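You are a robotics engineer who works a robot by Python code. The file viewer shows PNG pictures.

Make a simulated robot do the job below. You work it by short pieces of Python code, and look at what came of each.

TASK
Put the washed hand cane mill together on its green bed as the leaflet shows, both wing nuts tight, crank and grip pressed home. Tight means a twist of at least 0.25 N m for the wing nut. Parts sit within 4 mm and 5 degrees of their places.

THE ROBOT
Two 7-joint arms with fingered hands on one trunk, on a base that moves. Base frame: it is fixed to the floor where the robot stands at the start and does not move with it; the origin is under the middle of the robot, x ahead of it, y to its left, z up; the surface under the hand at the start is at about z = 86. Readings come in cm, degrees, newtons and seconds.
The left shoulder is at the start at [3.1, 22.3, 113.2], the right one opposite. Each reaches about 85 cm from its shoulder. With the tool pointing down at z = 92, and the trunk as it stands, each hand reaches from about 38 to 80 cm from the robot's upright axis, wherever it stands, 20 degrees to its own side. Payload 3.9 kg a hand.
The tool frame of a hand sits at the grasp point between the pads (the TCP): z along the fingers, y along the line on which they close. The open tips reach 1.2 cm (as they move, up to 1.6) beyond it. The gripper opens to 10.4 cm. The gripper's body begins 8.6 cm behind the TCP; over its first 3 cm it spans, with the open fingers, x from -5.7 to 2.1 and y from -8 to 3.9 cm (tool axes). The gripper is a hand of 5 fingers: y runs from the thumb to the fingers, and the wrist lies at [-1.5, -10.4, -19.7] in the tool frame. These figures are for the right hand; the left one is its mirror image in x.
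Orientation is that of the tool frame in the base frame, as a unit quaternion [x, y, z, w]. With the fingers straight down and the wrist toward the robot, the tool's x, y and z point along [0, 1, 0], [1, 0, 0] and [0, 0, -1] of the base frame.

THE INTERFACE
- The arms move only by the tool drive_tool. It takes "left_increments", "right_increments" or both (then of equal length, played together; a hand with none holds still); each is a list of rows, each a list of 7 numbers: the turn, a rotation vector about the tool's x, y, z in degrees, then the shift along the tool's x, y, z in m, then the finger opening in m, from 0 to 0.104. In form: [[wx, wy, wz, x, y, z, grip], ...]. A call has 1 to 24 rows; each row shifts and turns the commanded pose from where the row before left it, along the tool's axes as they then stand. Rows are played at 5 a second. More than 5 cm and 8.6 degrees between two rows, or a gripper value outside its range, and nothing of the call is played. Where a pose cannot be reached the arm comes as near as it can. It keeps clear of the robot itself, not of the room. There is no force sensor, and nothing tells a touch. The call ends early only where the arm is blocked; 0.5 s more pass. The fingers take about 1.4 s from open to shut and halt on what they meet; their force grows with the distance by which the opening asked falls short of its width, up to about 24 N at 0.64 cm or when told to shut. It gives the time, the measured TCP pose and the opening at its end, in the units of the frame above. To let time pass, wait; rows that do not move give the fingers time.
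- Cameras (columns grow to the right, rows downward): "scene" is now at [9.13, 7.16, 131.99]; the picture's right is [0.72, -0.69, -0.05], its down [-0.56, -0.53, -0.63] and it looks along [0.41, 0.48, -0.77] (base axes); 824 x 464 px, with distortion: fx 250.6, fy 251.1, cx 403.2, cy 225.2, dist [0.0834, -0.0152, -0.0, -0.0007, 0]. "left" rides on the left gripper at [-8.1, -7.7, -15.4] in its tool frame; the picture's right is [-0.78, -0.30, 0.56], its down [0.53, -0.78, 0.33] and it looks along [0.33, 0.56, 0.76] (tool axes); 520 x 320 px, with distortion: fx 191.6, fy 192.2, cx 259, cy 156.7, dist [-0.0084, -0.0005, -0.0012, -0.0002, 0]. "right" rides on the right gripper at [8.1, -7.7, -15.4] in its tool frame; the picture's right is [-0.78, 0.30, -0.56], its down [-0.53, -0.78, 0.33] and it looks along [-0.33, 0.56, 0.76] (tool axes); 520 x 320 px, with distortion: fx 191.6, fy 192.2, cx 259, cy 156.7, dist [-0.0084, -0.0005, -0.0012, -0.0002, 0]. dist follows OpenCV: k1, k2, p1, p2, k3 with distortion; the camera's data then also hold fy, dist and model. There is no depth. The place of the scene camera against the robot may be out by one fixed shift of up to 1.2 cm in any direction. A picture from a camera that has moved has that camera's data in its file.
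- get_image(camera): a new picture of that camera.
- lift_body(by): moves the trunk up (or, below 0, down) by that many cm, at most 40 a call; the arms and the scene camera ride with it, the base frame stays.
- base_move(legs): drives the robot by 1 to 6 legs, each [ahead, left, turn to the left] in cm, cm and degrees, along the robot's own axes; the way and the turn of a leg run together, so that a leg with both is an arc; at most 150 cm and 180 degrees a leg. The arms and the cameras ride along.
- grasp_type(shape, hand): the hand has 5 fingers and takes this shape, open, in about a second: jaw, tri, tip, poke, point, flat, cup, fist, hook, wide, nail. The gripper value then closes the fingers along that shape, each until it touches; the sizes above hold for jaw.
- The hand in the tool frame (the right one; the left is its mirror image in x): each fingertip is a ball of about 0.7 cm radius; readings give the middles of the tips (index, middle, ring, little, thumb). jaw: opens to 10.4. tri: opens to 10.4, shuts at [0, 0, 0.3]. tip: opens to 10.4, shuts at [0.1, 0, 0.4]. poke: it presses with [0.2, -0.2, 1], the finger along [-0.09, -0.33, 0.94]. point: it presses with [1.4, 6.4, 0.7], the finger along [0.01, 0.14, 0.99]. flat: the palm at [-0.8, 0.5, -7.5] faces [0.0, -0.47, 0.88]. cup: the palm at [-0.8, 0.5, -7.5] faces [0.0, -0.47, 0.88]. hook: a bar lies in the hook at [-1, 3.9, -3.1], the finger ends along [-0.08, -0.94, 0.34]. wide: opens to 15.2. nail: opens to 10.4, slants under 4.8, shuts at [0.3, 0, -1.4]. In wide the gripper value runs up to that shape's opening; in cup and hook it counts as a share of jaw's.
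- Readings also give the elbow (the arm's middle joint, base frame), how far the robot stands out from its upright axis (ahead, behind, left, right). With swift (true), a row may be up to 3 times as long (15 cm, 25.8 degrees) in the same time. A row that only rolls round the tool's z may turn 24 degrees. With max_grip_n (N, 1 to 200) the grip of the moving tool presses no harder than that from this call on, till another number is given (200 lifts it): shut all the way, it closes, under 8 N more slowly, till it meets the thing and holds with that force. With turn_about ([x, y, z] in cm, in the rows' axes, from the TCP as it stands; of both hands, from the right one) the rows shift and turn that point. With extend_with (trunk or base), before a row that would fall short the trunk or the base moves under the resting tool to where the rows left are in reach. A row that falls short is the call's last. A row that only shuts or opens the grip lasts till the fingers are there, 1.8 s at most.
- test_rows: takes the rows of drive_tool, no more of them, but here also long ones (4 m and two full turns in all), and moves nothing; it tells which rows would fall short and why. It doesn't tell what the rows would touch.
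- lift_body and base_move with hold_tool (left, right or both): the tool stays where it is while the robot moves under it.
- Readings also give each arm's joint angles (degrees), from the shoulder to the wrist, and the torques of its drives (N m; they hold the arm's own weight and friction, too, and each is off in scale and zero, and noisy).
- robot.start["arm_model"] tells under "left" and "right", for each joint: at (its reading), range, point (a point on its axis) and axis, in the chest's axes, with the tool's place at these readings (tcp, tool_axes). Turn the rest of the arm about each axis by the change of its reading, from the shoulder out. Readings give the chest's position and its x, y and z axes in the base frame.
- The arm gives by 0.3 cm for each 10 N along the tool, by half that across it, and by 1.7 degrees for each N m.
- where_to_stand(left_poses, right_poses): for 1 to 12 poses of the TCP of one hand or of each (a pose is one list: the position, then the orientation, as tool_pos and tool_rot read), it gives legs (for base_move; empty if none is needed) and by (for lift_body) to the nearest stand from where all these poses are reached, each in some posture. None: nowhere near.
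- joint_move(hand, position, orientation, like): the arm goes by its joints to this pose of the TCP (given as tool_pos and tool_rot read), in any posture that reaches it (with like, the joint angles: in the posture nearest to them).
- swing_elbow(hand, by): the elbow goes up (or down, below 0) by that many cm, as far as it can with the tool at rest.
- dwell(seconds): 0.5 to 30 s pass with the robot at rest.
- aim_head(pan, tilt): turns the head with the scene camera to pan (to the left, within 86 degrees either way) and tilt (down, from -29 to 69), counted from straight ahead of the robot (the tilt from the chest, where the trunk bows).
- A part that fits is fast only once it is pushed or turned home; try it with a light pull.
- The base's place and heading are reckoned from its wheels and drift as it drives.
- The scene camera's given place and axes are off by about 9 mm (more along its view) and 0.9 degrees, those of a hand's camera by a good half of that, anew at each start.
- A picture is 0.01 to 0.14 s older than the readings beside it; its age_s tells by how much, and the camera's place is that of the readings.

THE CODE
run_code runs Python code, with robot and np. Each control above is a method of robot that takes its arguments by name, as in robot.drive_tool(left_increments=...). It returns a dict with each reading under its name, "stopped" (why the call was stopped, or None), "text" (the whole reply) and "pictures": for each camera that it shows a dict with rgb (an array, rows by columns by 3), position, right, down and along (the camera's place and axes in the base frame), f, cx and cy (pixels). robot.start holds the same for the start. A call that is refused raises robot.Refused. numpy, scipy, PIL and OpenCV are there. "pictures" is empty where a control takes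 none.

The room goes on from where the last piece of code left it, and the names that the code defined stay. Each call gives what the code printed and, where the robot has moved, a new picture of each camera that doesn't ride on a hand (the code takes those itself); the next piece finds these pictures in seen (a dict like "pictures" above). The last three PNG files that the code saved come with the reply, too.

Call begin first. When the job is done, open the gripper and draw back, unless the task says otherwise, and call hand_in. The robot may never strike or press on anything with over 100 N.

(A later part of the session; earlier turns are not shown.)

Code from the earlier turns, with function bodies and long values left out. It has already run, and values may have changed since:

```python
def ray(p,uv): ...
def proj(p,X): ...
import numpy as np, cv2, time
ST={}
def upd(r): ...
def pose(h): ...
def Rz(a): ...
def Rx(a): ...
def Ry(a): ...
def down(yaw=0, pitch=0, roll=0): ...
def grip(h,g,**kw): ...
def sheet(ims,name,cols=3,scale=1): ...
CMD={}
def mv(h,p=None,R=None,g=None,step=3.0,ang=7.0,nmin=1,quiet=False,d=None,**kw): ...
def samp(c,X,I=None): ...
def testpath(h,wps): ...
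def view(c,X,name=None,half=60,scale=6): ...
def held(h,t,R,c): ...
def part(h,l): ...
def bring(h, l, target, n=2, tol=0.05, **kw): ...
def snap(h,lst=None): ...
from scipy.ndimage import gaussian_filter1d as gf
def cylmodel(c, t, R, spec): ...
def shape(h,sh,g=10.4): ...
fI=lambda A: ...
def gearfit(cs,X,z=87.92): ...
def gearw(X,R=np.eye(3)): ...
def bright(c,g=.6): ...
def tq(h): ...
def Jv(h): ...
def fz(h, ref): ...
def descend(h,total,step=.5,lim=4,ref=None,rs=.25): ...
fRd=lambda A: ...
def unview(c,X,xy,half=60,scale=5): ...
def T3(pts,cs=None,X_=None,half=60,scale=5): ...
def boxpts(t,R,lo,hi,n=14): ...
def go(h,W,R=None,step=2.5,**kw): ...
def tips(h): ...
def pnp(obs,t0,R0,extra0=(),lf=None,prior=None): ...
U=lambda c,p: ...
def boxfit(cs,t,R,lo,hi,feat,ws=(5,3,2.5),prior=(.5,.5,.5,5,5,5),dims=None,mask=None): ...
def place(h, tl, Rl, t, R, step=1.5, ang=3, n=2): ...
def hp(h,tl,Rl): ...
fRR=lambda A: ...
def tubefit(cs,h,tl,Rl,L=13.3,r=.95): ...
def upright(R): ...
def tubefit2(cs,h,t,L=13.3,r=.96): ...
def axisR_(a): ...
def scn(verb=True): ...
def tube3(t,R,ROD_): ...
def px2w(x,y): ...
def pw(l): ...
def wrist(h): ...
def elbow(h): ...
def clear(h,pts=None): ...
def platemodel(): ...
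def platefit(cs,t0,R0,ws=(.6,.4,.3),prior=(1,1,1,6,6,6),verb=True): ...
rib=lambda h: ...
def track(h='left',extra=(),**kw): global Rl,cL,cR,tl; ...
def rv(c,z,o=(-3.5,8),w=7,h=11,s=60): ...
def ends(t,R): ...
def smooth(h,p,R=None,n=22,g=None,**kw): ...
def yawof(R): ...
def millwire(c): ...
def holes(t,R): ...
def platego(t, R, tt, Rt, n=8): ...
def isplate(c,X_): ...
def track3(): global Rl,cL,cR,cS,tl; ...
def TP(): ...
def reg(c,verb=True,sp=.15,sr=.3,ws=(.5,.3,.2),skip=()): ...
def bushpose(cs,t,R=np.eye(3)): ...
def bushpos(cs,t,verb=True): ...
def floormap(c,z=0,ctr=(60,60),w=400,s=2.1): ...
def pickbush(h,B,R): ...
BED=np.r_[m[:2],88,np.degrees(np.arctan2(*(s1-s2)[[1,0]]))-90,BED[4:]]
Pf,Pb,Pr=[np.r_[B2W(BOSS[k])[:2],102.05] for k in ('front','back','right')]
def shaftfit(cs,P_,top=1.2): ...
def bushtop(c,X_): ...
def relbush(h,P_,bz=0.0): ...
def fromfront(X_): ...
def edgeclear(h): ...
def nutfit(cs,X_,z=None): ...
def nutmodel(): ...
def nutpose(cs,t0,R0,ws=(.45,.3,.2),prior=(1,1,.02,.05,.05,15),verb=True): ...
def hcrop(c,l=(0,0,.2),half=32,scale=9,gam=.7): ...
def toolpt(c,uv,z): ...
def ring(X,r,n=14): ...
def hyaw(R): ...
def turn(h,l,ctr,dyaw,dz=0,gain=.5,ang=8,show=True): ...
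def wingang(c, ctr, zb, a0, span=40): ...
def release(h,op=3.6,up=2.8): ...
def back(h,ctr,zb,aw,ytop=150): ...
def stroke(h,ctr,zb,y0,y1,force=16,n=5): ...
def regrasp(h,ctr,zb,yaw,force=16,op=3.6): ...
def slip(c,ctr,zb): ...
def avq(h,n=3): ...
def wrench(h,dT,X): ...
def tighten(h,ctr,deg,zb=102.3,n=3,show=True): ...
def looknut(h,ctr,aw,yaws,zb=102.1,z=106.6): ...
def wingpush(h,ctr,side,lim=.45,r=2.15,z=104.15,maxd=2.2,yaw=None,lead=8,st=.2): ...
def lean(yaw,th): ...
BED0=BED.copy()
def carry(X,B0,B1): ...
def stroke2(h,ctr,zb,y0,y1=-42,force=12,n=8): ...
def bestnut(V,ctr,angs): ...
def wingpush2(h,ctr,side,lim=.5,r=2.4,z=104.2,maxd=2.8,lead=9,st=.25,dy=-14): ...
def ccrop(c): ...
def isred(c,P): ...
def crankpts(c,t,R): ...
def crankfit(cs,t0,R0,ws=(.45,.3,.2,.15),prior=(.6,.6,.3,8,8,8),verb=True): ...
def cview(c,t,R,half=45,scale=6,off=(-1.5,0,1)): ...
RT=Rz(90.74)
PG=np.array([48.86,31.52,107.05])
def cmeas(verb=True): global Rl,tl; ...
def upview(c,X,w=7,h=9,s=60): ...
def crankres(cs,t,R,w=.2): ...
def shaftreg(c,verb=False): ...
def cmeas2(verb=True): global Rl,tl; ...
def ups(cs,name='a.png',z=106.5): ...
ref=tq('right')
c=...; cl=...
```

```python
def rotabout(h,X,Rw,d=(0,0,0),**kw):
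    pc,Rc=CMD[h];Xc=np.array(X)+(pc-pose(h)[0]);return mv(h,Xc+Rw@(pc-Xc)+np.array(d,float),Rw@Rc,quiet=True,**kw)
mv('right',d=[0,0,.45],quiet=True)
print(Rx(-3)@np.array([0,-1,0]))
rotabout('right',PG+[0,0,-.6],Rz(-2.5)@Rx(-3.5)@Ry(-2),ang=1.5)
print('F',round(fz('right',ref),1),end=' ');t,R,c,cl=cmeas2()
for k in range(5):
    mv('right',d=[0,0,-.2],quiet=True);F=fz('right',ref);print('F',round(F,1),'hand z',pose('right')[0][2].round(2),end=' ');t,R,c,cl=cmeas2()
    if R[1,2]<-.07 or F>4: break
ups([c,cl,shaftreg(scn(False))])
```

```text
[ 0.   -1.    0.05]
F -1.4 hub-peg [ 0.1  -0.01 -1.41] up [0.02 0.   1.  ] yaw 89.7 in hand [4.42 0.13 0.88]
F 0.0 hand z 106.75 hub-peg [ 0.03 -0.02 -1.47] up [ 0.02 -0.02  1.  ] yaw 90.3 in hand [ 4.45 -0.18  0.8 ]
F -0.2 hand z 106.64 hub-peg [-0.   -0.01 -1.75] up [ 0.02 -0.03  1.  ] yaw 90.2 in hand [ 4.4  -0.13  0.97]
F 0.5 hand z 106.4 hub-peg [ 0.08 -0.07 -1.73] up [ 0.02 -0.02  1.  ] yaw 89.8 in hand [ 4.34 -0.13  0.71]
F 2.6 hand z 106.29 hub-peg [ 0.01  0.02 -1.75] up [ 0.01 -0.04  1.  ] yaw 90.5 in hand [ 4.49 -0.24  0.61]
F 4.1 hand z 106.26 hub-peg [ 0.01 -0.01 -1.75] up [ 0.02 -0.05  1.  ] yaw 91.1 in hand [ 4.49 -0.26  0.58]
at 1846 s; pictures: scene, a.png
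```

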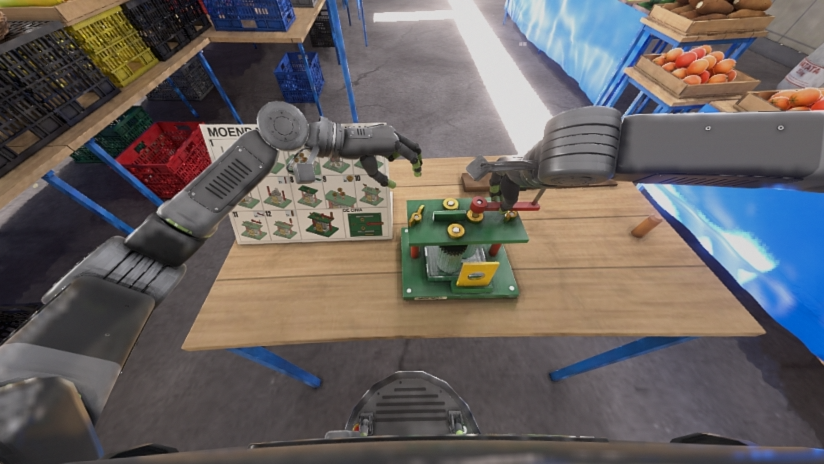

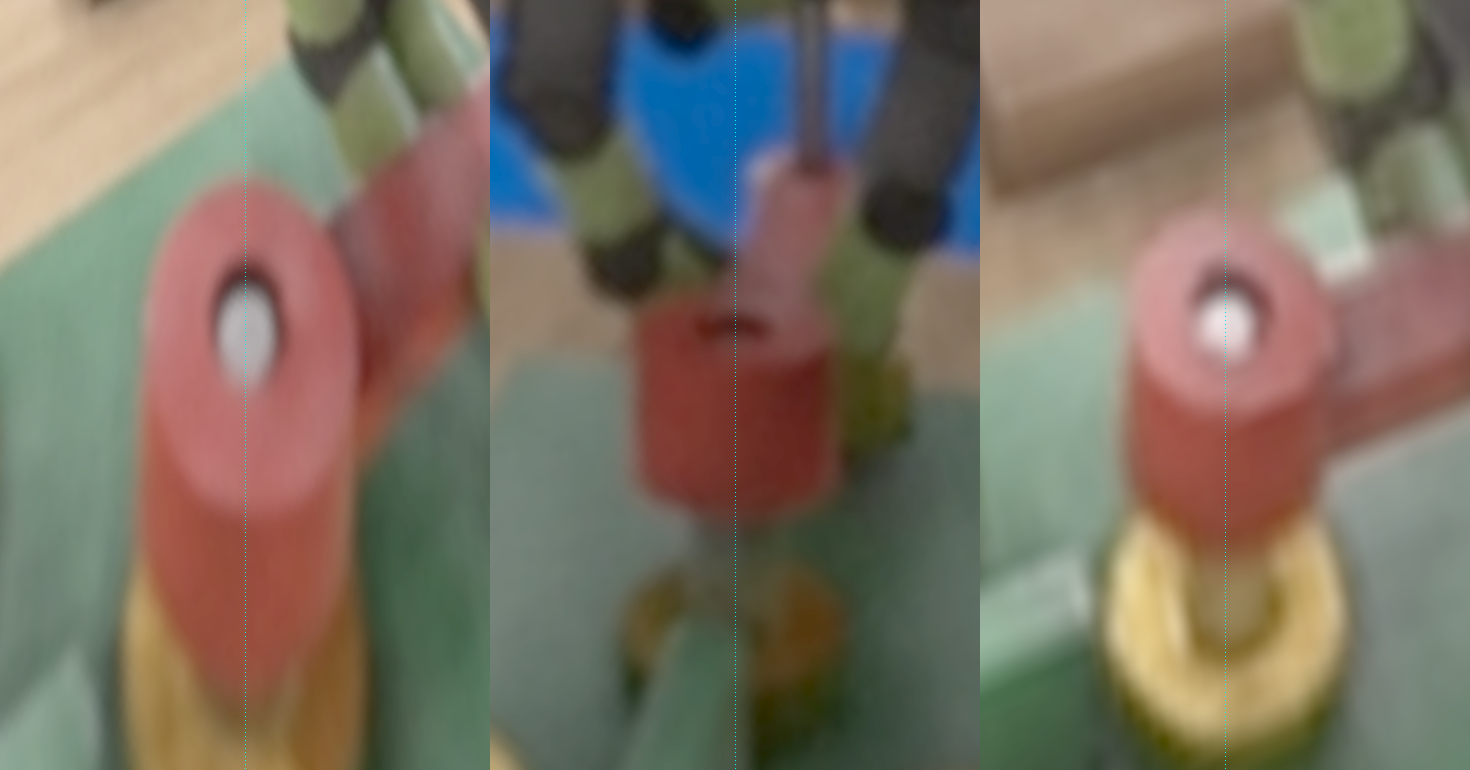

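```python
mv('right',d=[0,0,.35],quiet=True)
grip('right',2.4);grip('right',3.4)
mv('right',d=[0,0,3.5],step=.8,quiet=True)
def cmeas3(t,R,verb=True):
    c=snap('right');cl=reg(snap('left'),False);ks=[shaftreg(c),shaftreg(cl)]
    t,R=crankfit(ks,t,R,verb=False);t,R=crankfit(ks,t,R,verb=False)
    if verb: print('hub-peg',(t-PG).round(2),'up',R[:,2].round(3),'yaw',yawof(R).round(1))
    return t,R,ks[0],ks[1]
t,R,c,cl=cmeas3(t,R);cS=shaftreg(scn(False))
ups([c,cl,cS]);sheet([cview(c,t,R,half=60,scale=4.5,off=(-4,0,1)),cview(cl,t,R,half=36,scale=7.5),cview(cS,t,R,half=54,scale=5,off=(-5,0,2))],'b.png')
cl_before=cl;cS_before=cS
```

```text
hub-peg [ 0.02 -0.06 -1.7 ] up [-0.01 -0.04  1.  ] yaw 91.0
at 1851 s; pictures: scene, a.png, b.png
```

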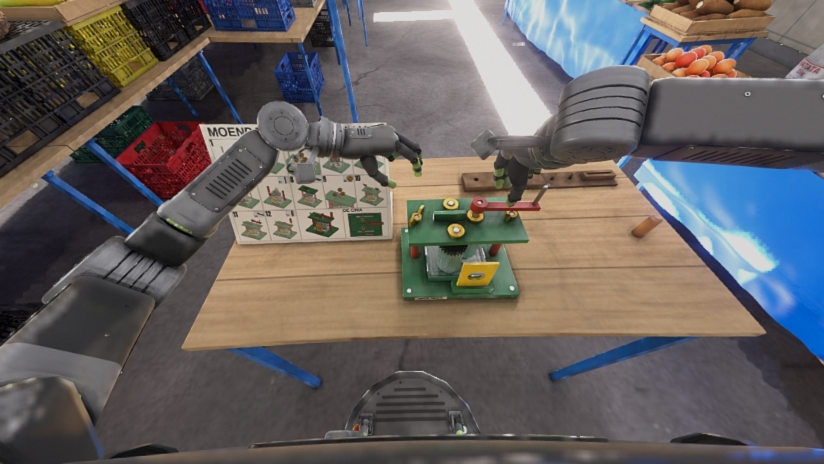

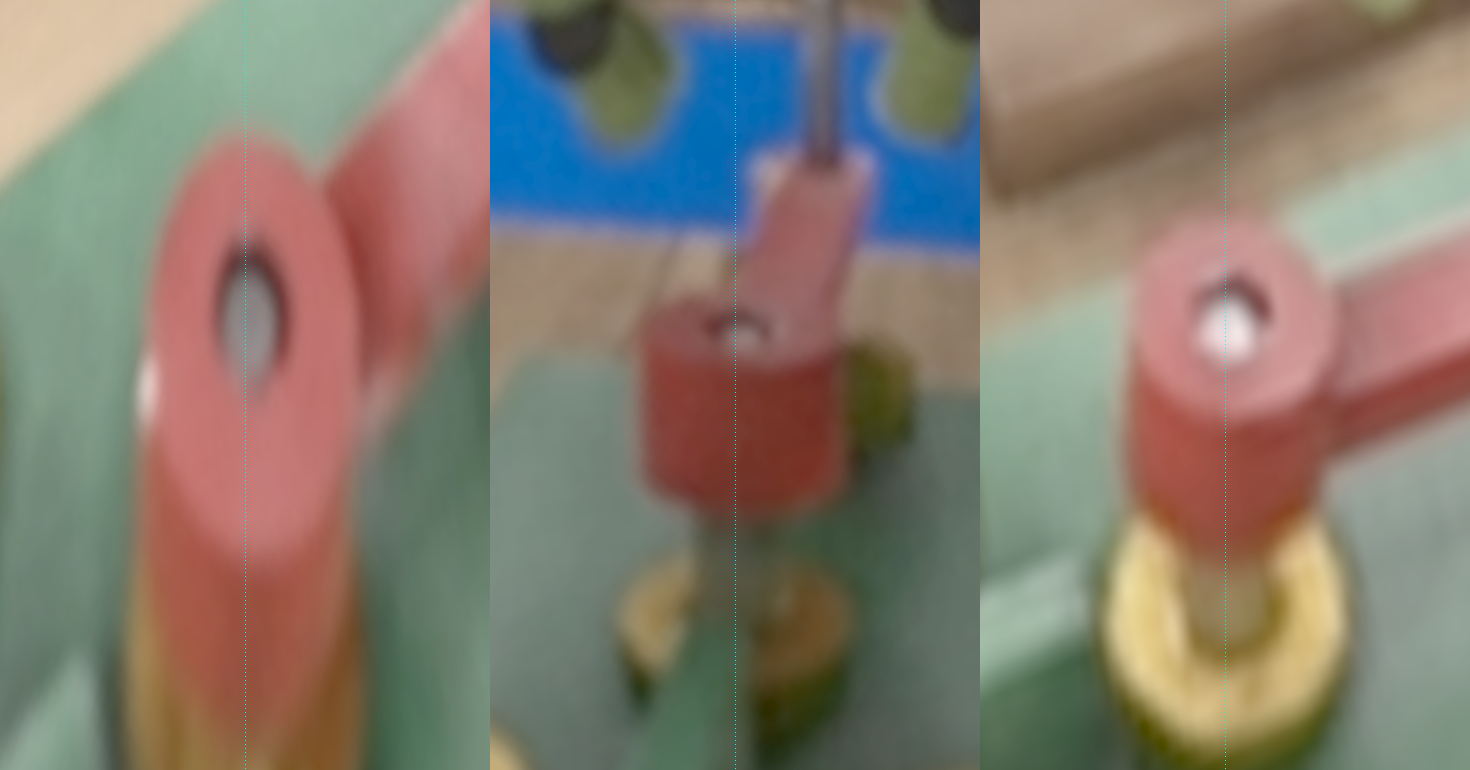

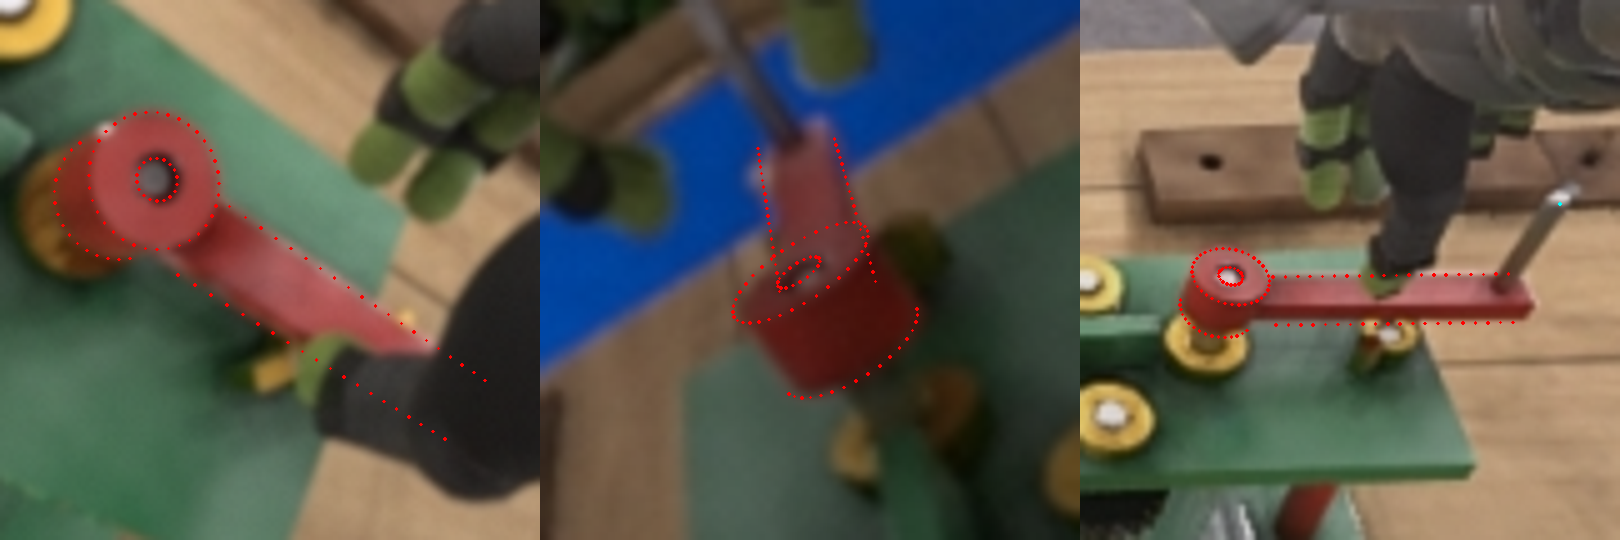

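```python
G=np.r_[PG[:2],107.0]
mv('right',G+[0,0,3],down(.7,0,0),g=4.6,step=1.2,quiet=True)
bring('right',np.zeros(3),G+[0,0,1.7]);mv('right',d=G-pose('right')[0],step=.5,quiet=True)
c=shaftreg(snap('right'),True);t,R=crankfit([c],t,R,prior=(.3,.3,.03,.5,.5,2));print(held('right',t,R,c)[0].round(2))
upd(robot.dwell(seconds=.5));ref=avq('right',3)
grip('right',3.6);grip('right',0,max_grip_n=200);tips('right')
print('F',round(fz('right',ref),1),end=' ');t,R,c,cl=cmeas3(t,R)
for k in range(7):
    mv('right',d=[0,0,-.2],quiet=True);F=fz('right',ref);print('F',round(F,1),'hand z',pose('right')[0][2].round(2),ST['right_grip_width'],end=' ');t,R,c,cl=cmeas3(t,R)
    if F>22 or t[2]-PG[2]<-2.0 or pose('right')[0][2]<106.2: break
ups([c,cl,shaftreg(scn(False))])
```

```text
at [ 48.79  31.59 108.74] off [-0.07  0.07  0.04]
right [1.59 1.83] -0.12
crank [ 48.81  31.58 105.34] yaw 91.8 up [-0.01 -0.05  1.  ] [[36, 18, 11, 11]] 0.57
[0.23 0.   1.62]
[[0.91, 1.8, 0.43], [-0.89, 1.46, 0.43], [-2.51, -0.73, -6.32], [-3.69, -0.78, -6.91], [-0.04, -1.89, 0.36]]
F -1.5 hub-peg [-0.2   0.04 -1.6 ] up [0.07 0.04 1.  ] yaw 89.4
F 0.3 hand z 106.92 1.99 hub-peg [-0.17  0.02 -1.58] up [ 0.07 -0.02  1.  ] yaw 91.6
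F 3.1 hand z 106.84 1.92 hub-peg [-0.2   0.11 -1.53] up [ 0.03 -0.02  1.  ] yaw 91.4
F 6.3 hand z 106.82 1.92 hub-peg [-0.05  0.01 -1.68] up [-0.   -0.05  1.  ] yaw 92.4
F 9.1 hand z 106.8 1.97 hub-peg [ 0.08 -0.12 -2.05] up [0.01 0.05 1.  ] yaw 90.6
at 1861 s; pictures: scene, a.png
```

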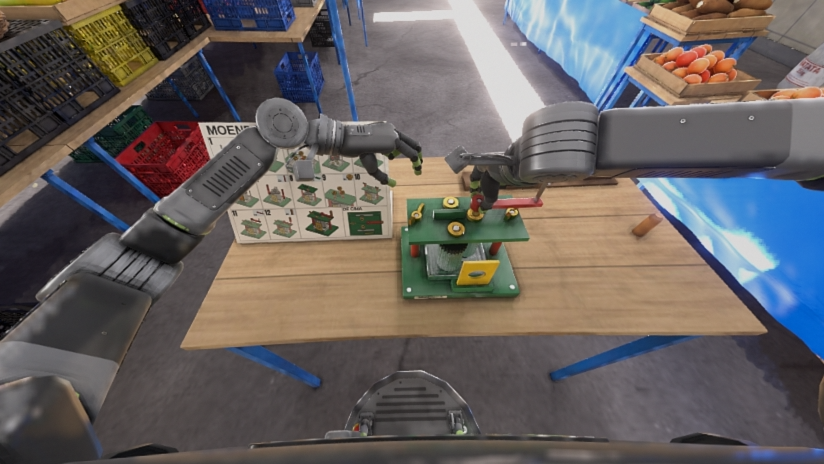

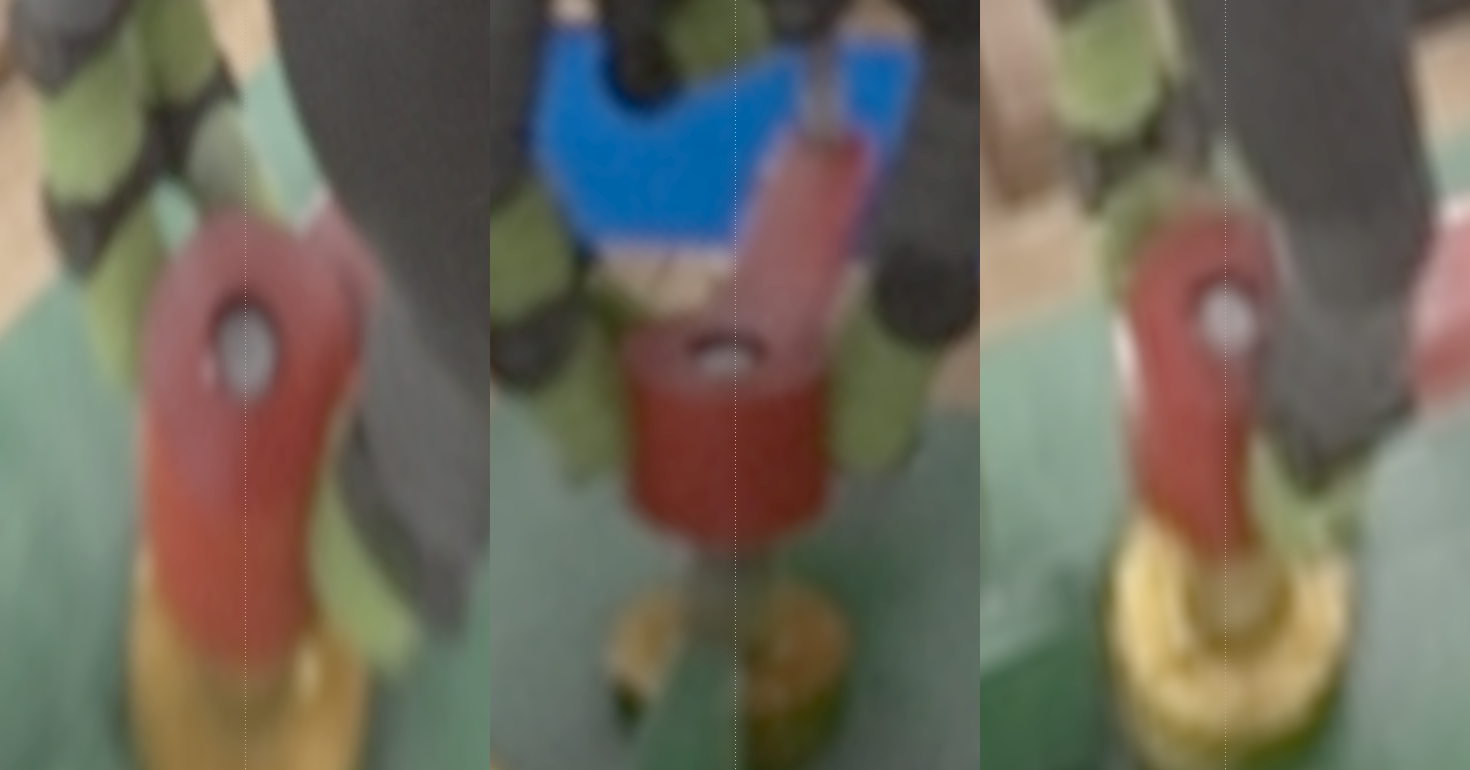

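```python
def hubgap(k):
    # height of the hub's lower front edge and of the front-bush centre in one left picture
    X=np.r_[PG[:2],0];d=X-k['position'];d[2]=0;d/=np.linalg.norm(d);r=np.array([d[1],-d[0],0])
    A=k['rgb'].astype('f');Rd=((A[...,0]-A[...,1])).copy();zz=np.arange(104.3,106.4,.01)
    v=np.mean([samp(k,(X-np.sqrt(1.5**2-o*o)*d+o*r+zz[:,None]*[0,0,1])[None],Rd)[0] for o in (-.6,-.3,0,.3,.6)],0)
    g=gf(v,4,order=1);w=np.clip(g-.5*g.max(),0,None);zh=(w*zz).sum()/w.sum()
    Y=(A[...,0]-A[...,2]).copy();o=[]
    for P_ in (carry(Pf,BED0,BED),carry(Pb,BED0,BED)):
        u,v_=proj(k,np.r_[P_[:2],102.95]);x0,y0=int(u)-22,int(v_)-22;W=np.clip(Y[y0:y0+44,x0:x0+44]-35,0,30)
        yy,xx=np.mgrid[y0:y0+44,x0:x0+44];uv=((W*xx).sum()/W.sum(),(W*yy).sum()/W.sum())
        rr=ray(k,np.array([uv]))[0];s=((P_[:2]-k['position'][:2])@d[:2])/(rr[:2]@d[:2]);o.append(k['position'][2]+s*rr[2])
    return round(zh-np.mean(o)+102.8,2)
print(hubgap(cl_before),hubgap(cl))
LL=[]
for k in range(8):
    mv('right',d=[0,0,-.2],quiet=True);F=fz('right',ref);k_=snap('left',LL);print('F',round(F,1),'hand z',pose('right')[0][2].round(2),ST['right_grip_width'],'hub base',hubgap(k_))
    if F>25 or pose('right')[0][2]<106.15: break
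c=shaftreg(snap('right'));ups([c,shaftreg(k_),shaftreg(scn(False))]);tips('right')
```

```text
104.96 104.8
F 12.0 hand z 106.9 1.99 hub base 104.76
F 13.7 hand z 106.86 2.02 hub base 104.8
F 15.7 hand z 106.63 2.04 hub base 104.84
F 17.6 hand z 106.68 2.0 hub base 104.88
F 19.3 hand z 106.55 2.0 hub base 104.86
F 17.8 hand z 106.25 2.0 hub base 104.89
F 19.4 hand z 106.04 1.97 hub base 104.85
[[0.93, 1.71, 0.48], [-1.02, 1.36, 0.06], [-2.5, -0.32, -6.6], [-3.68, -0.47, -6.97], [-0.43, -1.97, 0.21]]
at 1864 s; pictures: scene, a.png
```

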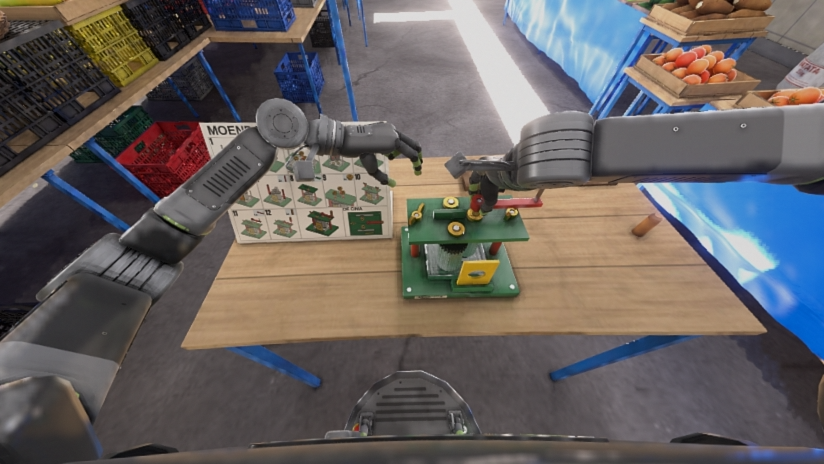

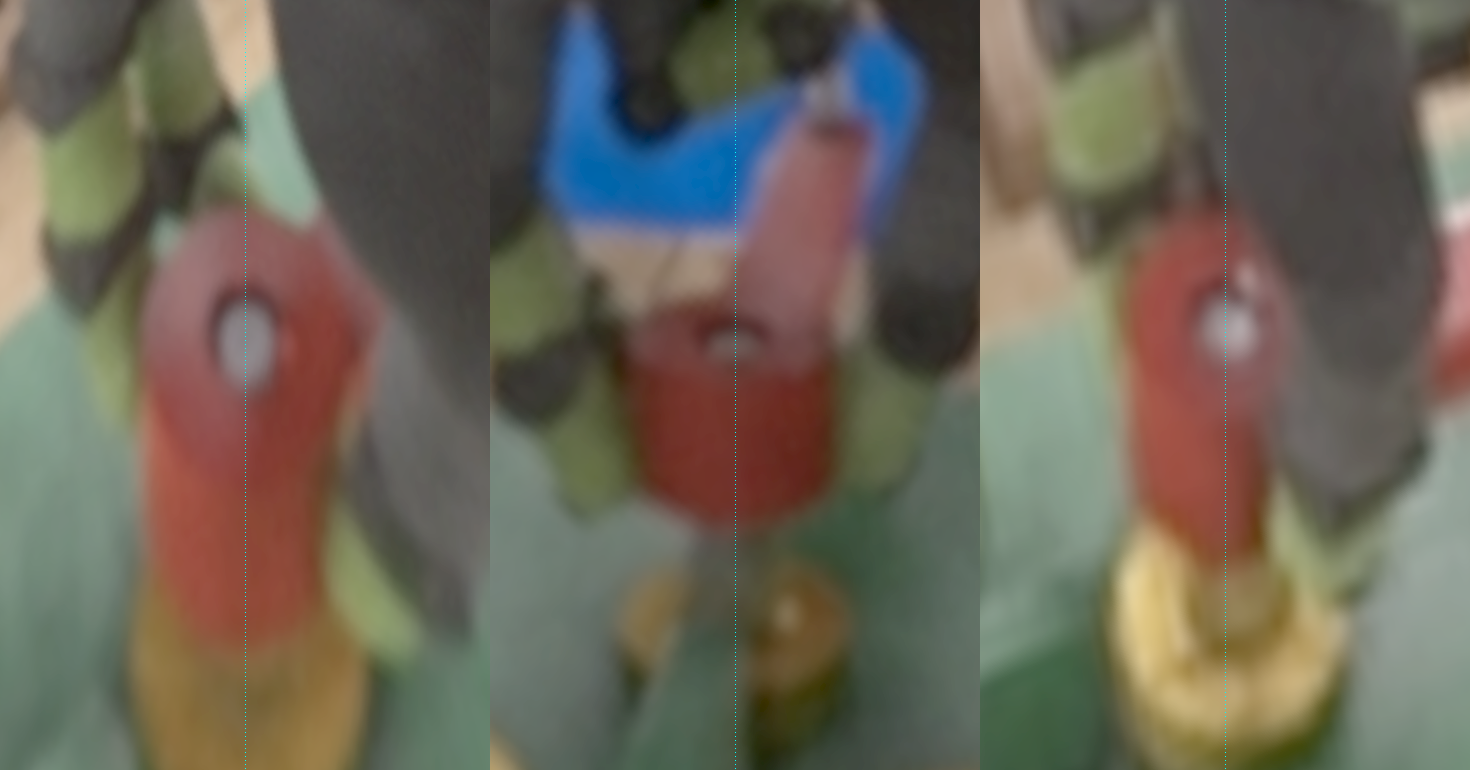

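```python
mv('right',d=[0,0,1.0],step=.3,quiet=True);print('F',round(fz('right',ref),1),pose('right')[0][2])
for k in range(7):
    mv('right',d=[0,0,.2],quiet=True);F=fz('right',ref);k_=snap('left',LL);g_=hubgap(k_);print('F',round(F,1),'hand z',pose('right')[0][2].round(2),ST['right_grip_width'],'hub base',g_)
    if F<-8 or g_>105.3: break
c=shaftreg(snap('right'));ups([c,shaftreg(k_),shaftreg(scn(False))])
```

```text
F 7.5 106.32
F 5.4 hand z 106.35 1.89 hub base 104.85
F 2.2 hand z 106.25 1.87 hub base 104.8
F -0.6 hand z 106.29 1.81 hub base 104.97
F -3.5 hand z 106.33 1.81 hub base 105.03
F -8.3 hand z 106.43 1.72 hub base 104.88
at 1868 s; pictures: scene, a.png
```

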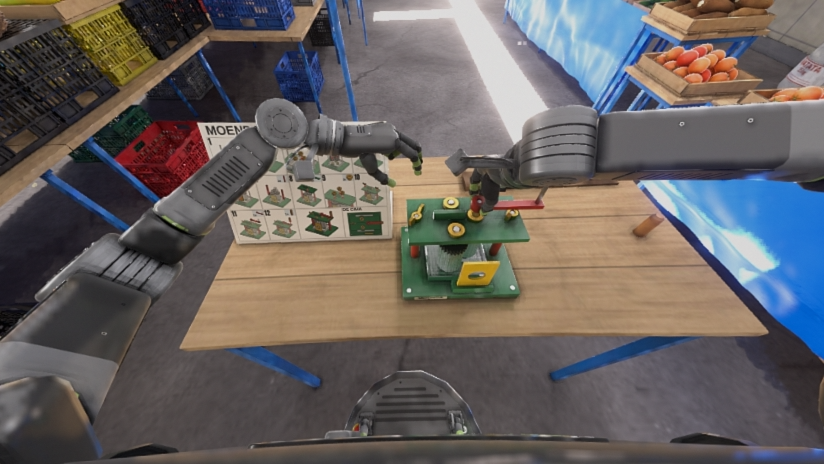

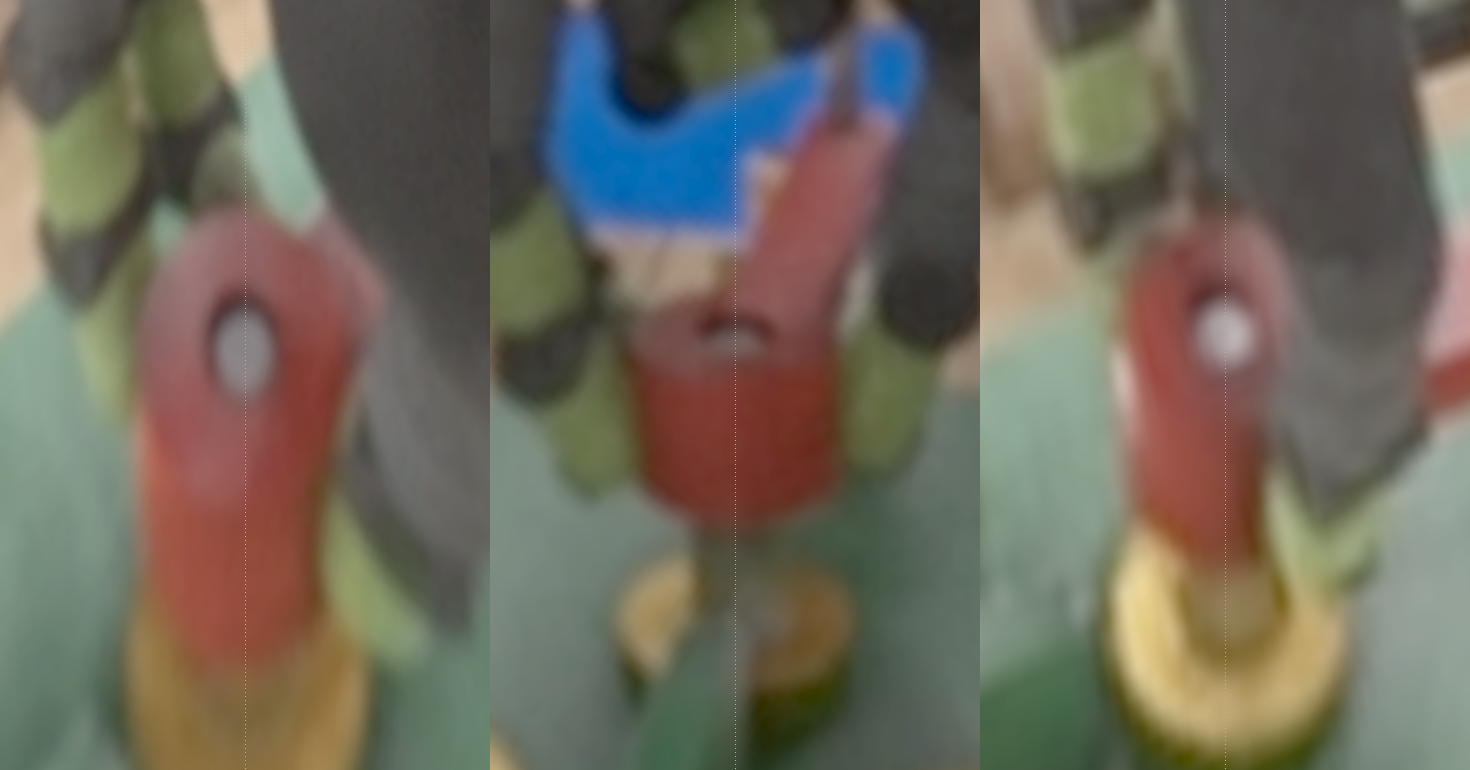

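```python
mv('right',d=[0,0,-.55],quiet=True);grip('right',3.6);grip('right',4.6)
mv('right',d=[0,0,3.2],step=.8,quiet=True)
t,R,c,cl=cmeas3(np.r_[PG[:2],105.3],RT);print(hubgap(cl));cl0=cl;c_0=c
grip('right',.1,max_grip_n=20);tips('right')
lp=np.array([0,.1,1.1])
bring('right',lp,np.r_[PG[:2],107.75]);upd(robot.dwell(seconds=.5));ref=avq('right',3)
for k in range(12):
    mv('right',d=[0,0,-.3],quiet=True);F=fz('right',ref);k_=snap('left',LL);print('F',round(F,1),'tip',part('right',lp).round(2),'hub base',hubgap(k_),np.array(ST['right_fingertips'])[[0,1,4]].round(1).tolist())
    if F>33 or part('right',lp)[2]<106.2: break
c=shaftreg(snap('right'));ups([c,shaftreg(k_),shaftreg(scn(False))])
```

```text
hub-peg [-0.08 -0.03 -1.61] up [-0.01  0.02  1.  ] yaw 89.3
104.88
[[0.88, 0.27, 0.39], [-0.82, 0.32, 0.25], [-2.52, -0.72, -5.52], [-3.6, -0.77, -6.13], [0.01, -0.64, 0.31]]
at [ 48.81  31.48 107.76] off [-0.05 -0.04  0.01]
F 1.5 tip [ 48.78  31.4  107.56] hub base 104.91 [[0.7, 0.3, 0.4], [-1.0, 0.1, 0.2], [0.0, -0.3, 0.1]]
F 6.0 tip [ 48.87  31.47 107.45] hub base 104.87 [[0.8, 0.2, 0.3], [-0.9, 0.0, 0.2], [0.0, -0.3, 0.1]]
F 10.6 tip [ 49.01  31.24 107.53] hub base 104.89 [[0.8, 0.1, 0.4], [-0.9, 0.0, 0.2], [0.0, -0.3, 0.1]]
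F 15.8 tip [ 49.04  31.25 107.51] hub base 104.77 [[0.8, 0.1, 0.3], [-0.9, 0.0, 0.2], [0.0, -0.3, 0.1]]
F 20.3 tip [ 49.07  31.34 107.42] hub base 104.81 [[0.7, 0.0, 0.4], [-0.9, 0.0, 0.2], [0.0, -0.3, 0.1]]
F 23.5 tip [ 49.12  31.35 107.4 ] hub base 104.85 [[0.7, 0.0, 0.4], [-0.9, 0.0, 0.2], [0.0, -0.3, 0.1]]
F 28.4 tip [ 49.14  31.36 107.39] hub base 104.84 [[0.7, 0.0, 0.4], [-0.9, 0.0, 0.2], [-0.1, -0.3, 0.1]]
F 31.8 tip [ 49.12  31.4  107.33] hub base 104.87 [[0.7, 0.0, 0.4], [-0.9, 0.0, 0.2], [0.0, -0.2, 0.1]]
F 36.8 tip [ 49.13  31.41 107.32] hub base 104.68 [[0.7, 0.0, 0.4], [-0.9, 0.0, 0.2], [0.0, -0.2, 0.1]]
at 1882 s; pictures: scene, a.png
```

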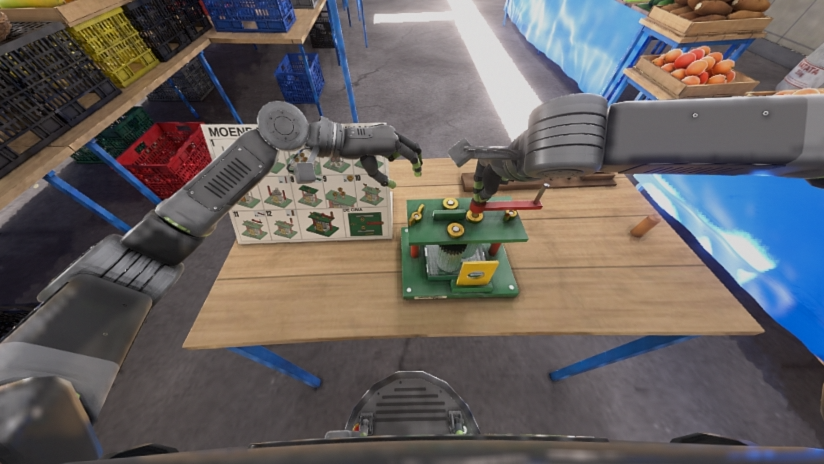

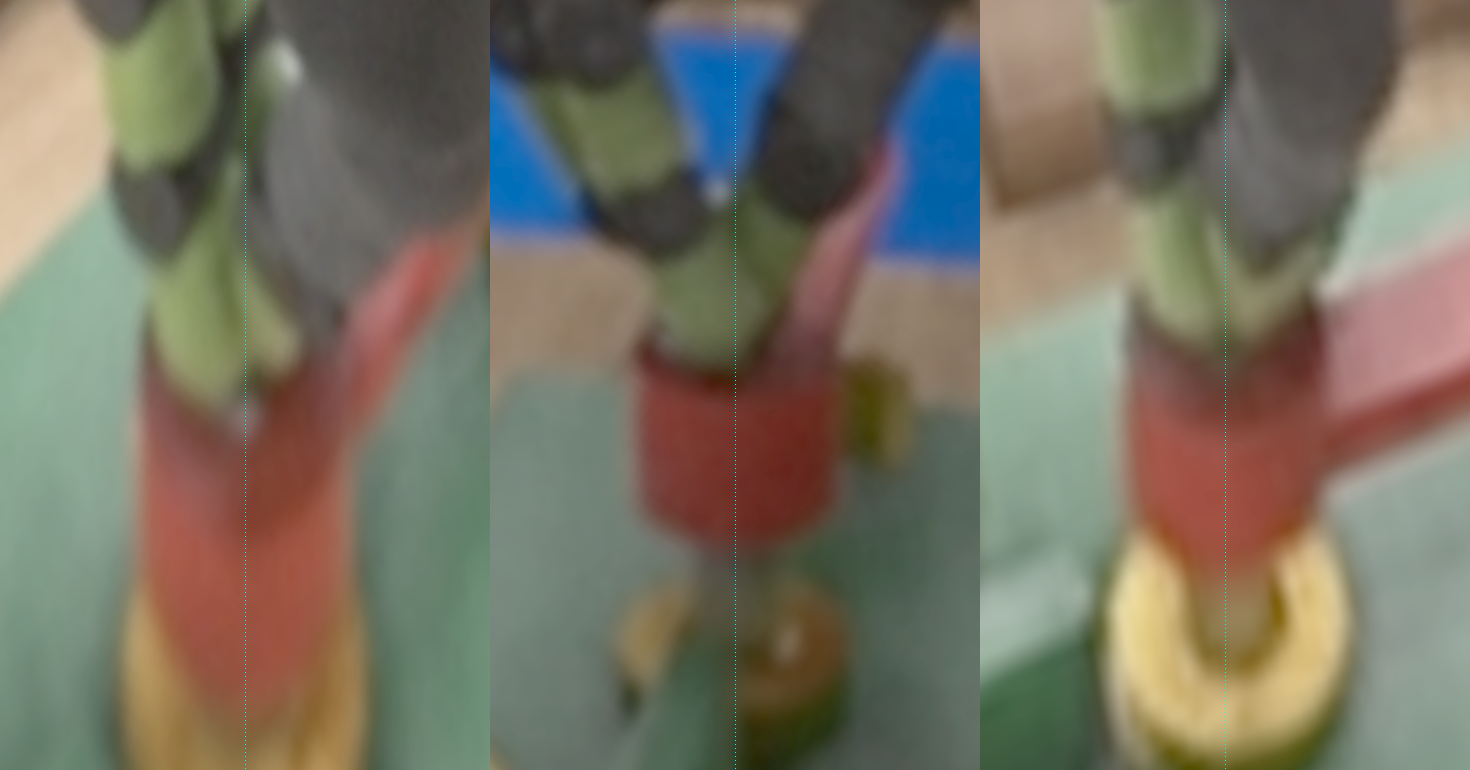

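```python
mv('right',d=[0,0,2.4],step=.6,quiet=True);mv('right',d=[0,0,2.5],g=4.6,step=1.2,quiet=True);grip('right',4.6)
t,R,c,cl=cmeas3(t,R);print(hubgap(cl));cS=shaftreg(scn(False))
sheet([upview(k,np.r_[PG[:2],106.5],5,8,70)[0] for k in (c_0,c,cl_before,cl0,cl)],'a.png',cols=5)
sheet([cview(c,t,R,half=60,scale=4.5,off=(-4,0,1)),cview(cl,t,R,half=36,scale=7.5),cview(cS,t,R,half=54,scale=5,off=(-5,0,2))],'b.png')
```

```text
hub-peg [-0.3   0.14 -1.66] up [-0.01 -0.02  1.  ] yaw 91.4
104.85
at 1884 s; pictures: scene, a.png, b.png
```

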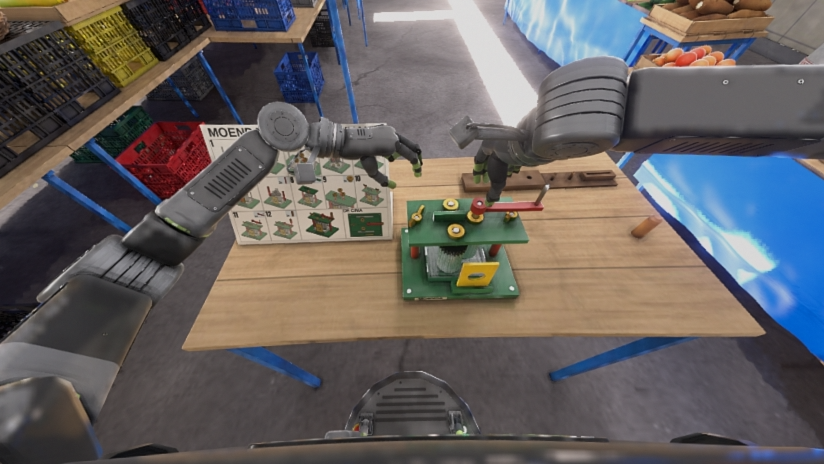

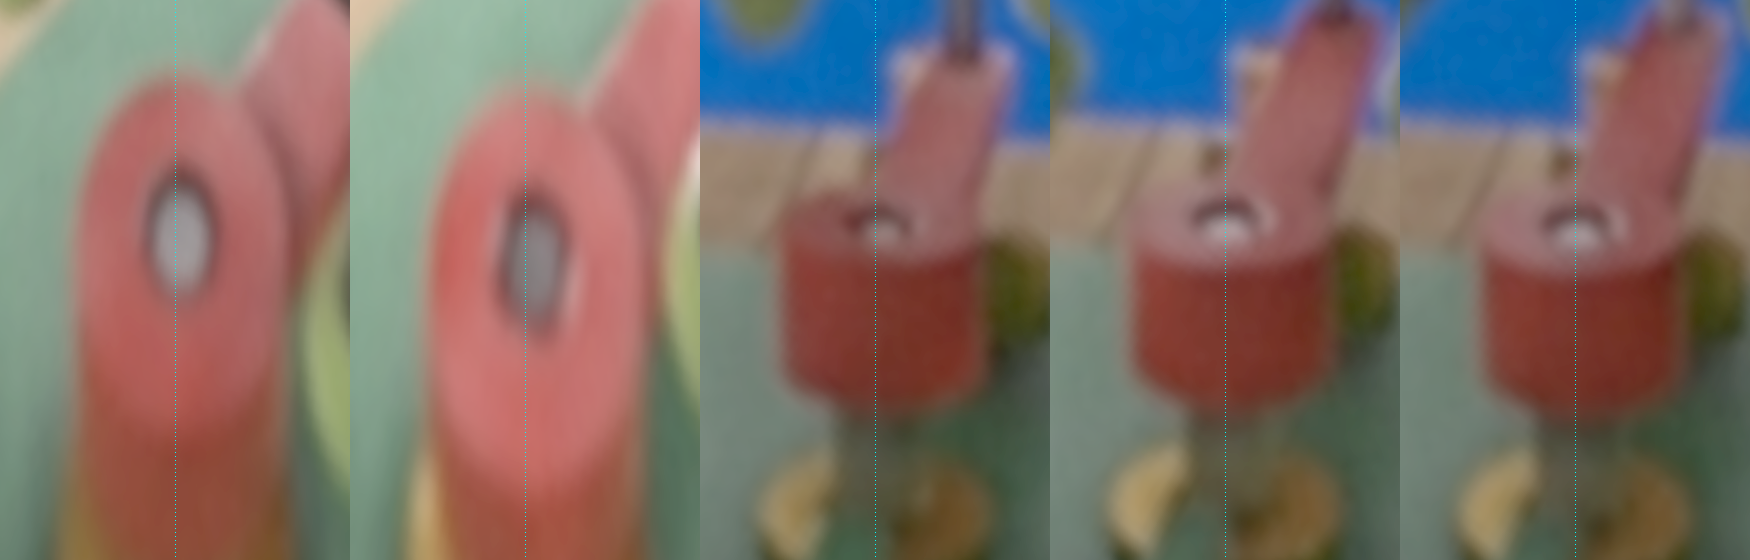

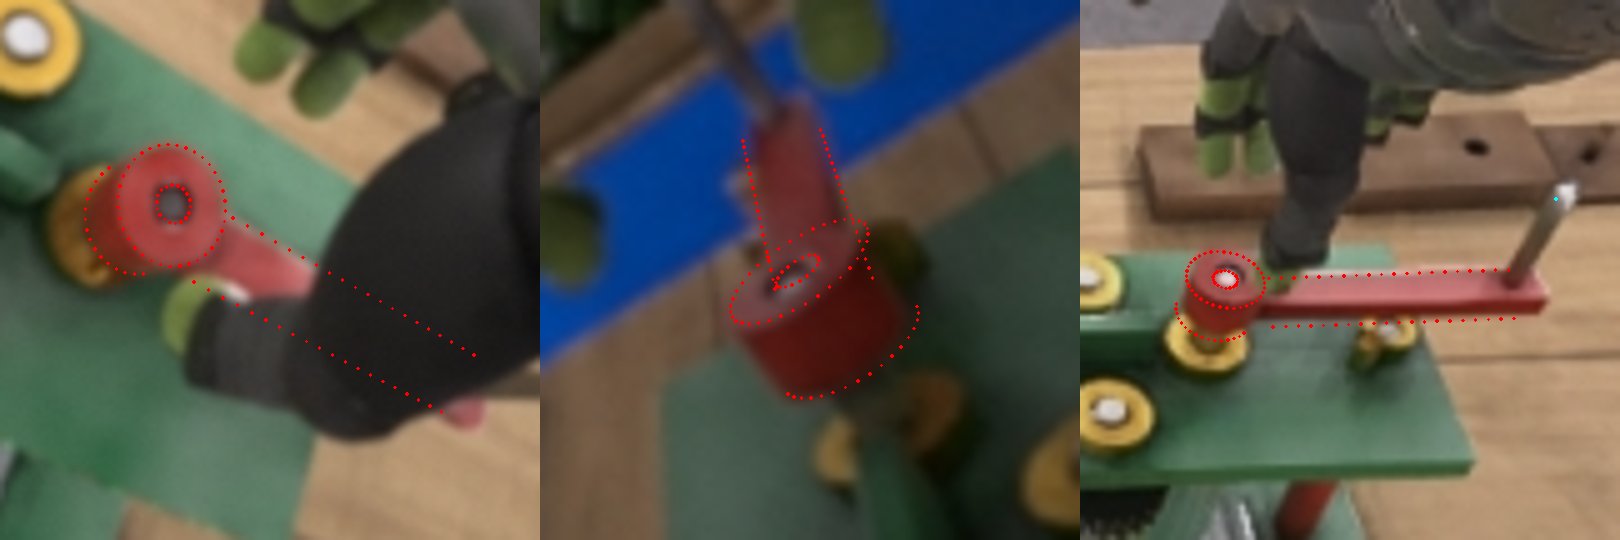

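```python
VP=[]
go('right',[(np.array([48.9,30,115.]),down(0,0,0)),(np.array([50,17,115.]),down(0,0,0))]);snap('right',VP)
go('right',[(np.array([49,17,115.]),down(50,0,0))]);snap('right',VP)
go('right',[(np.array([49,17,115.]),down(-30,0,0))]) if testpath('right',[(np.array([49,17,115.]),down(-30,0,0))]) else None
snap('right',VP);VP.append(reg(snap('left')));VP.append(shaftreg(scn(False)))
XP=np.r_[PG[0]+.15,PG[1]-11.15,109]
sheet([view(c,XP,half=h_,scale=280/h_) for c,h_ in zip(VP,(56,56,56,28,28))],'a.png')
```

```text
2 every row is in reach
right p=[ 50.17  16.59 115.06] yaw,pitch,roll=[ 0.  -0.2  0.1] g=4.49 q=[107.4, 72.3, -92.6, 122.4, 73.2, -75.5, 52.7] elbow=[ 19.  -7. 130.]
2 every row is in reach
right p=[ 49.11  16.67 115.12] yaw,pitch,roll=[49.9  0.1  0.1] g=4.49 q=[103.5, 75.3, -90.1, 109.1, 107.6, -65.4, -16.5] elbow=[ 18.  -8. 129.]
4 every row is in reach
4 every row is in reach
right p=[ 49.12  16.62 115.11] yaw,pitch,roll=[-30.7   0.1   0.1] g=4.49 q=[108.6, 64.4, -94.7, 125.5, 66.3, -95.3, 88.6] elbow=[ 23.  -5. 132.]
 reg left 69 [30 19 14  6] [ 0.04 -0.49  0.22  1.26  0.01 -0.1 ] 0.26
at 1892 s; pictures: scene, a.png
```

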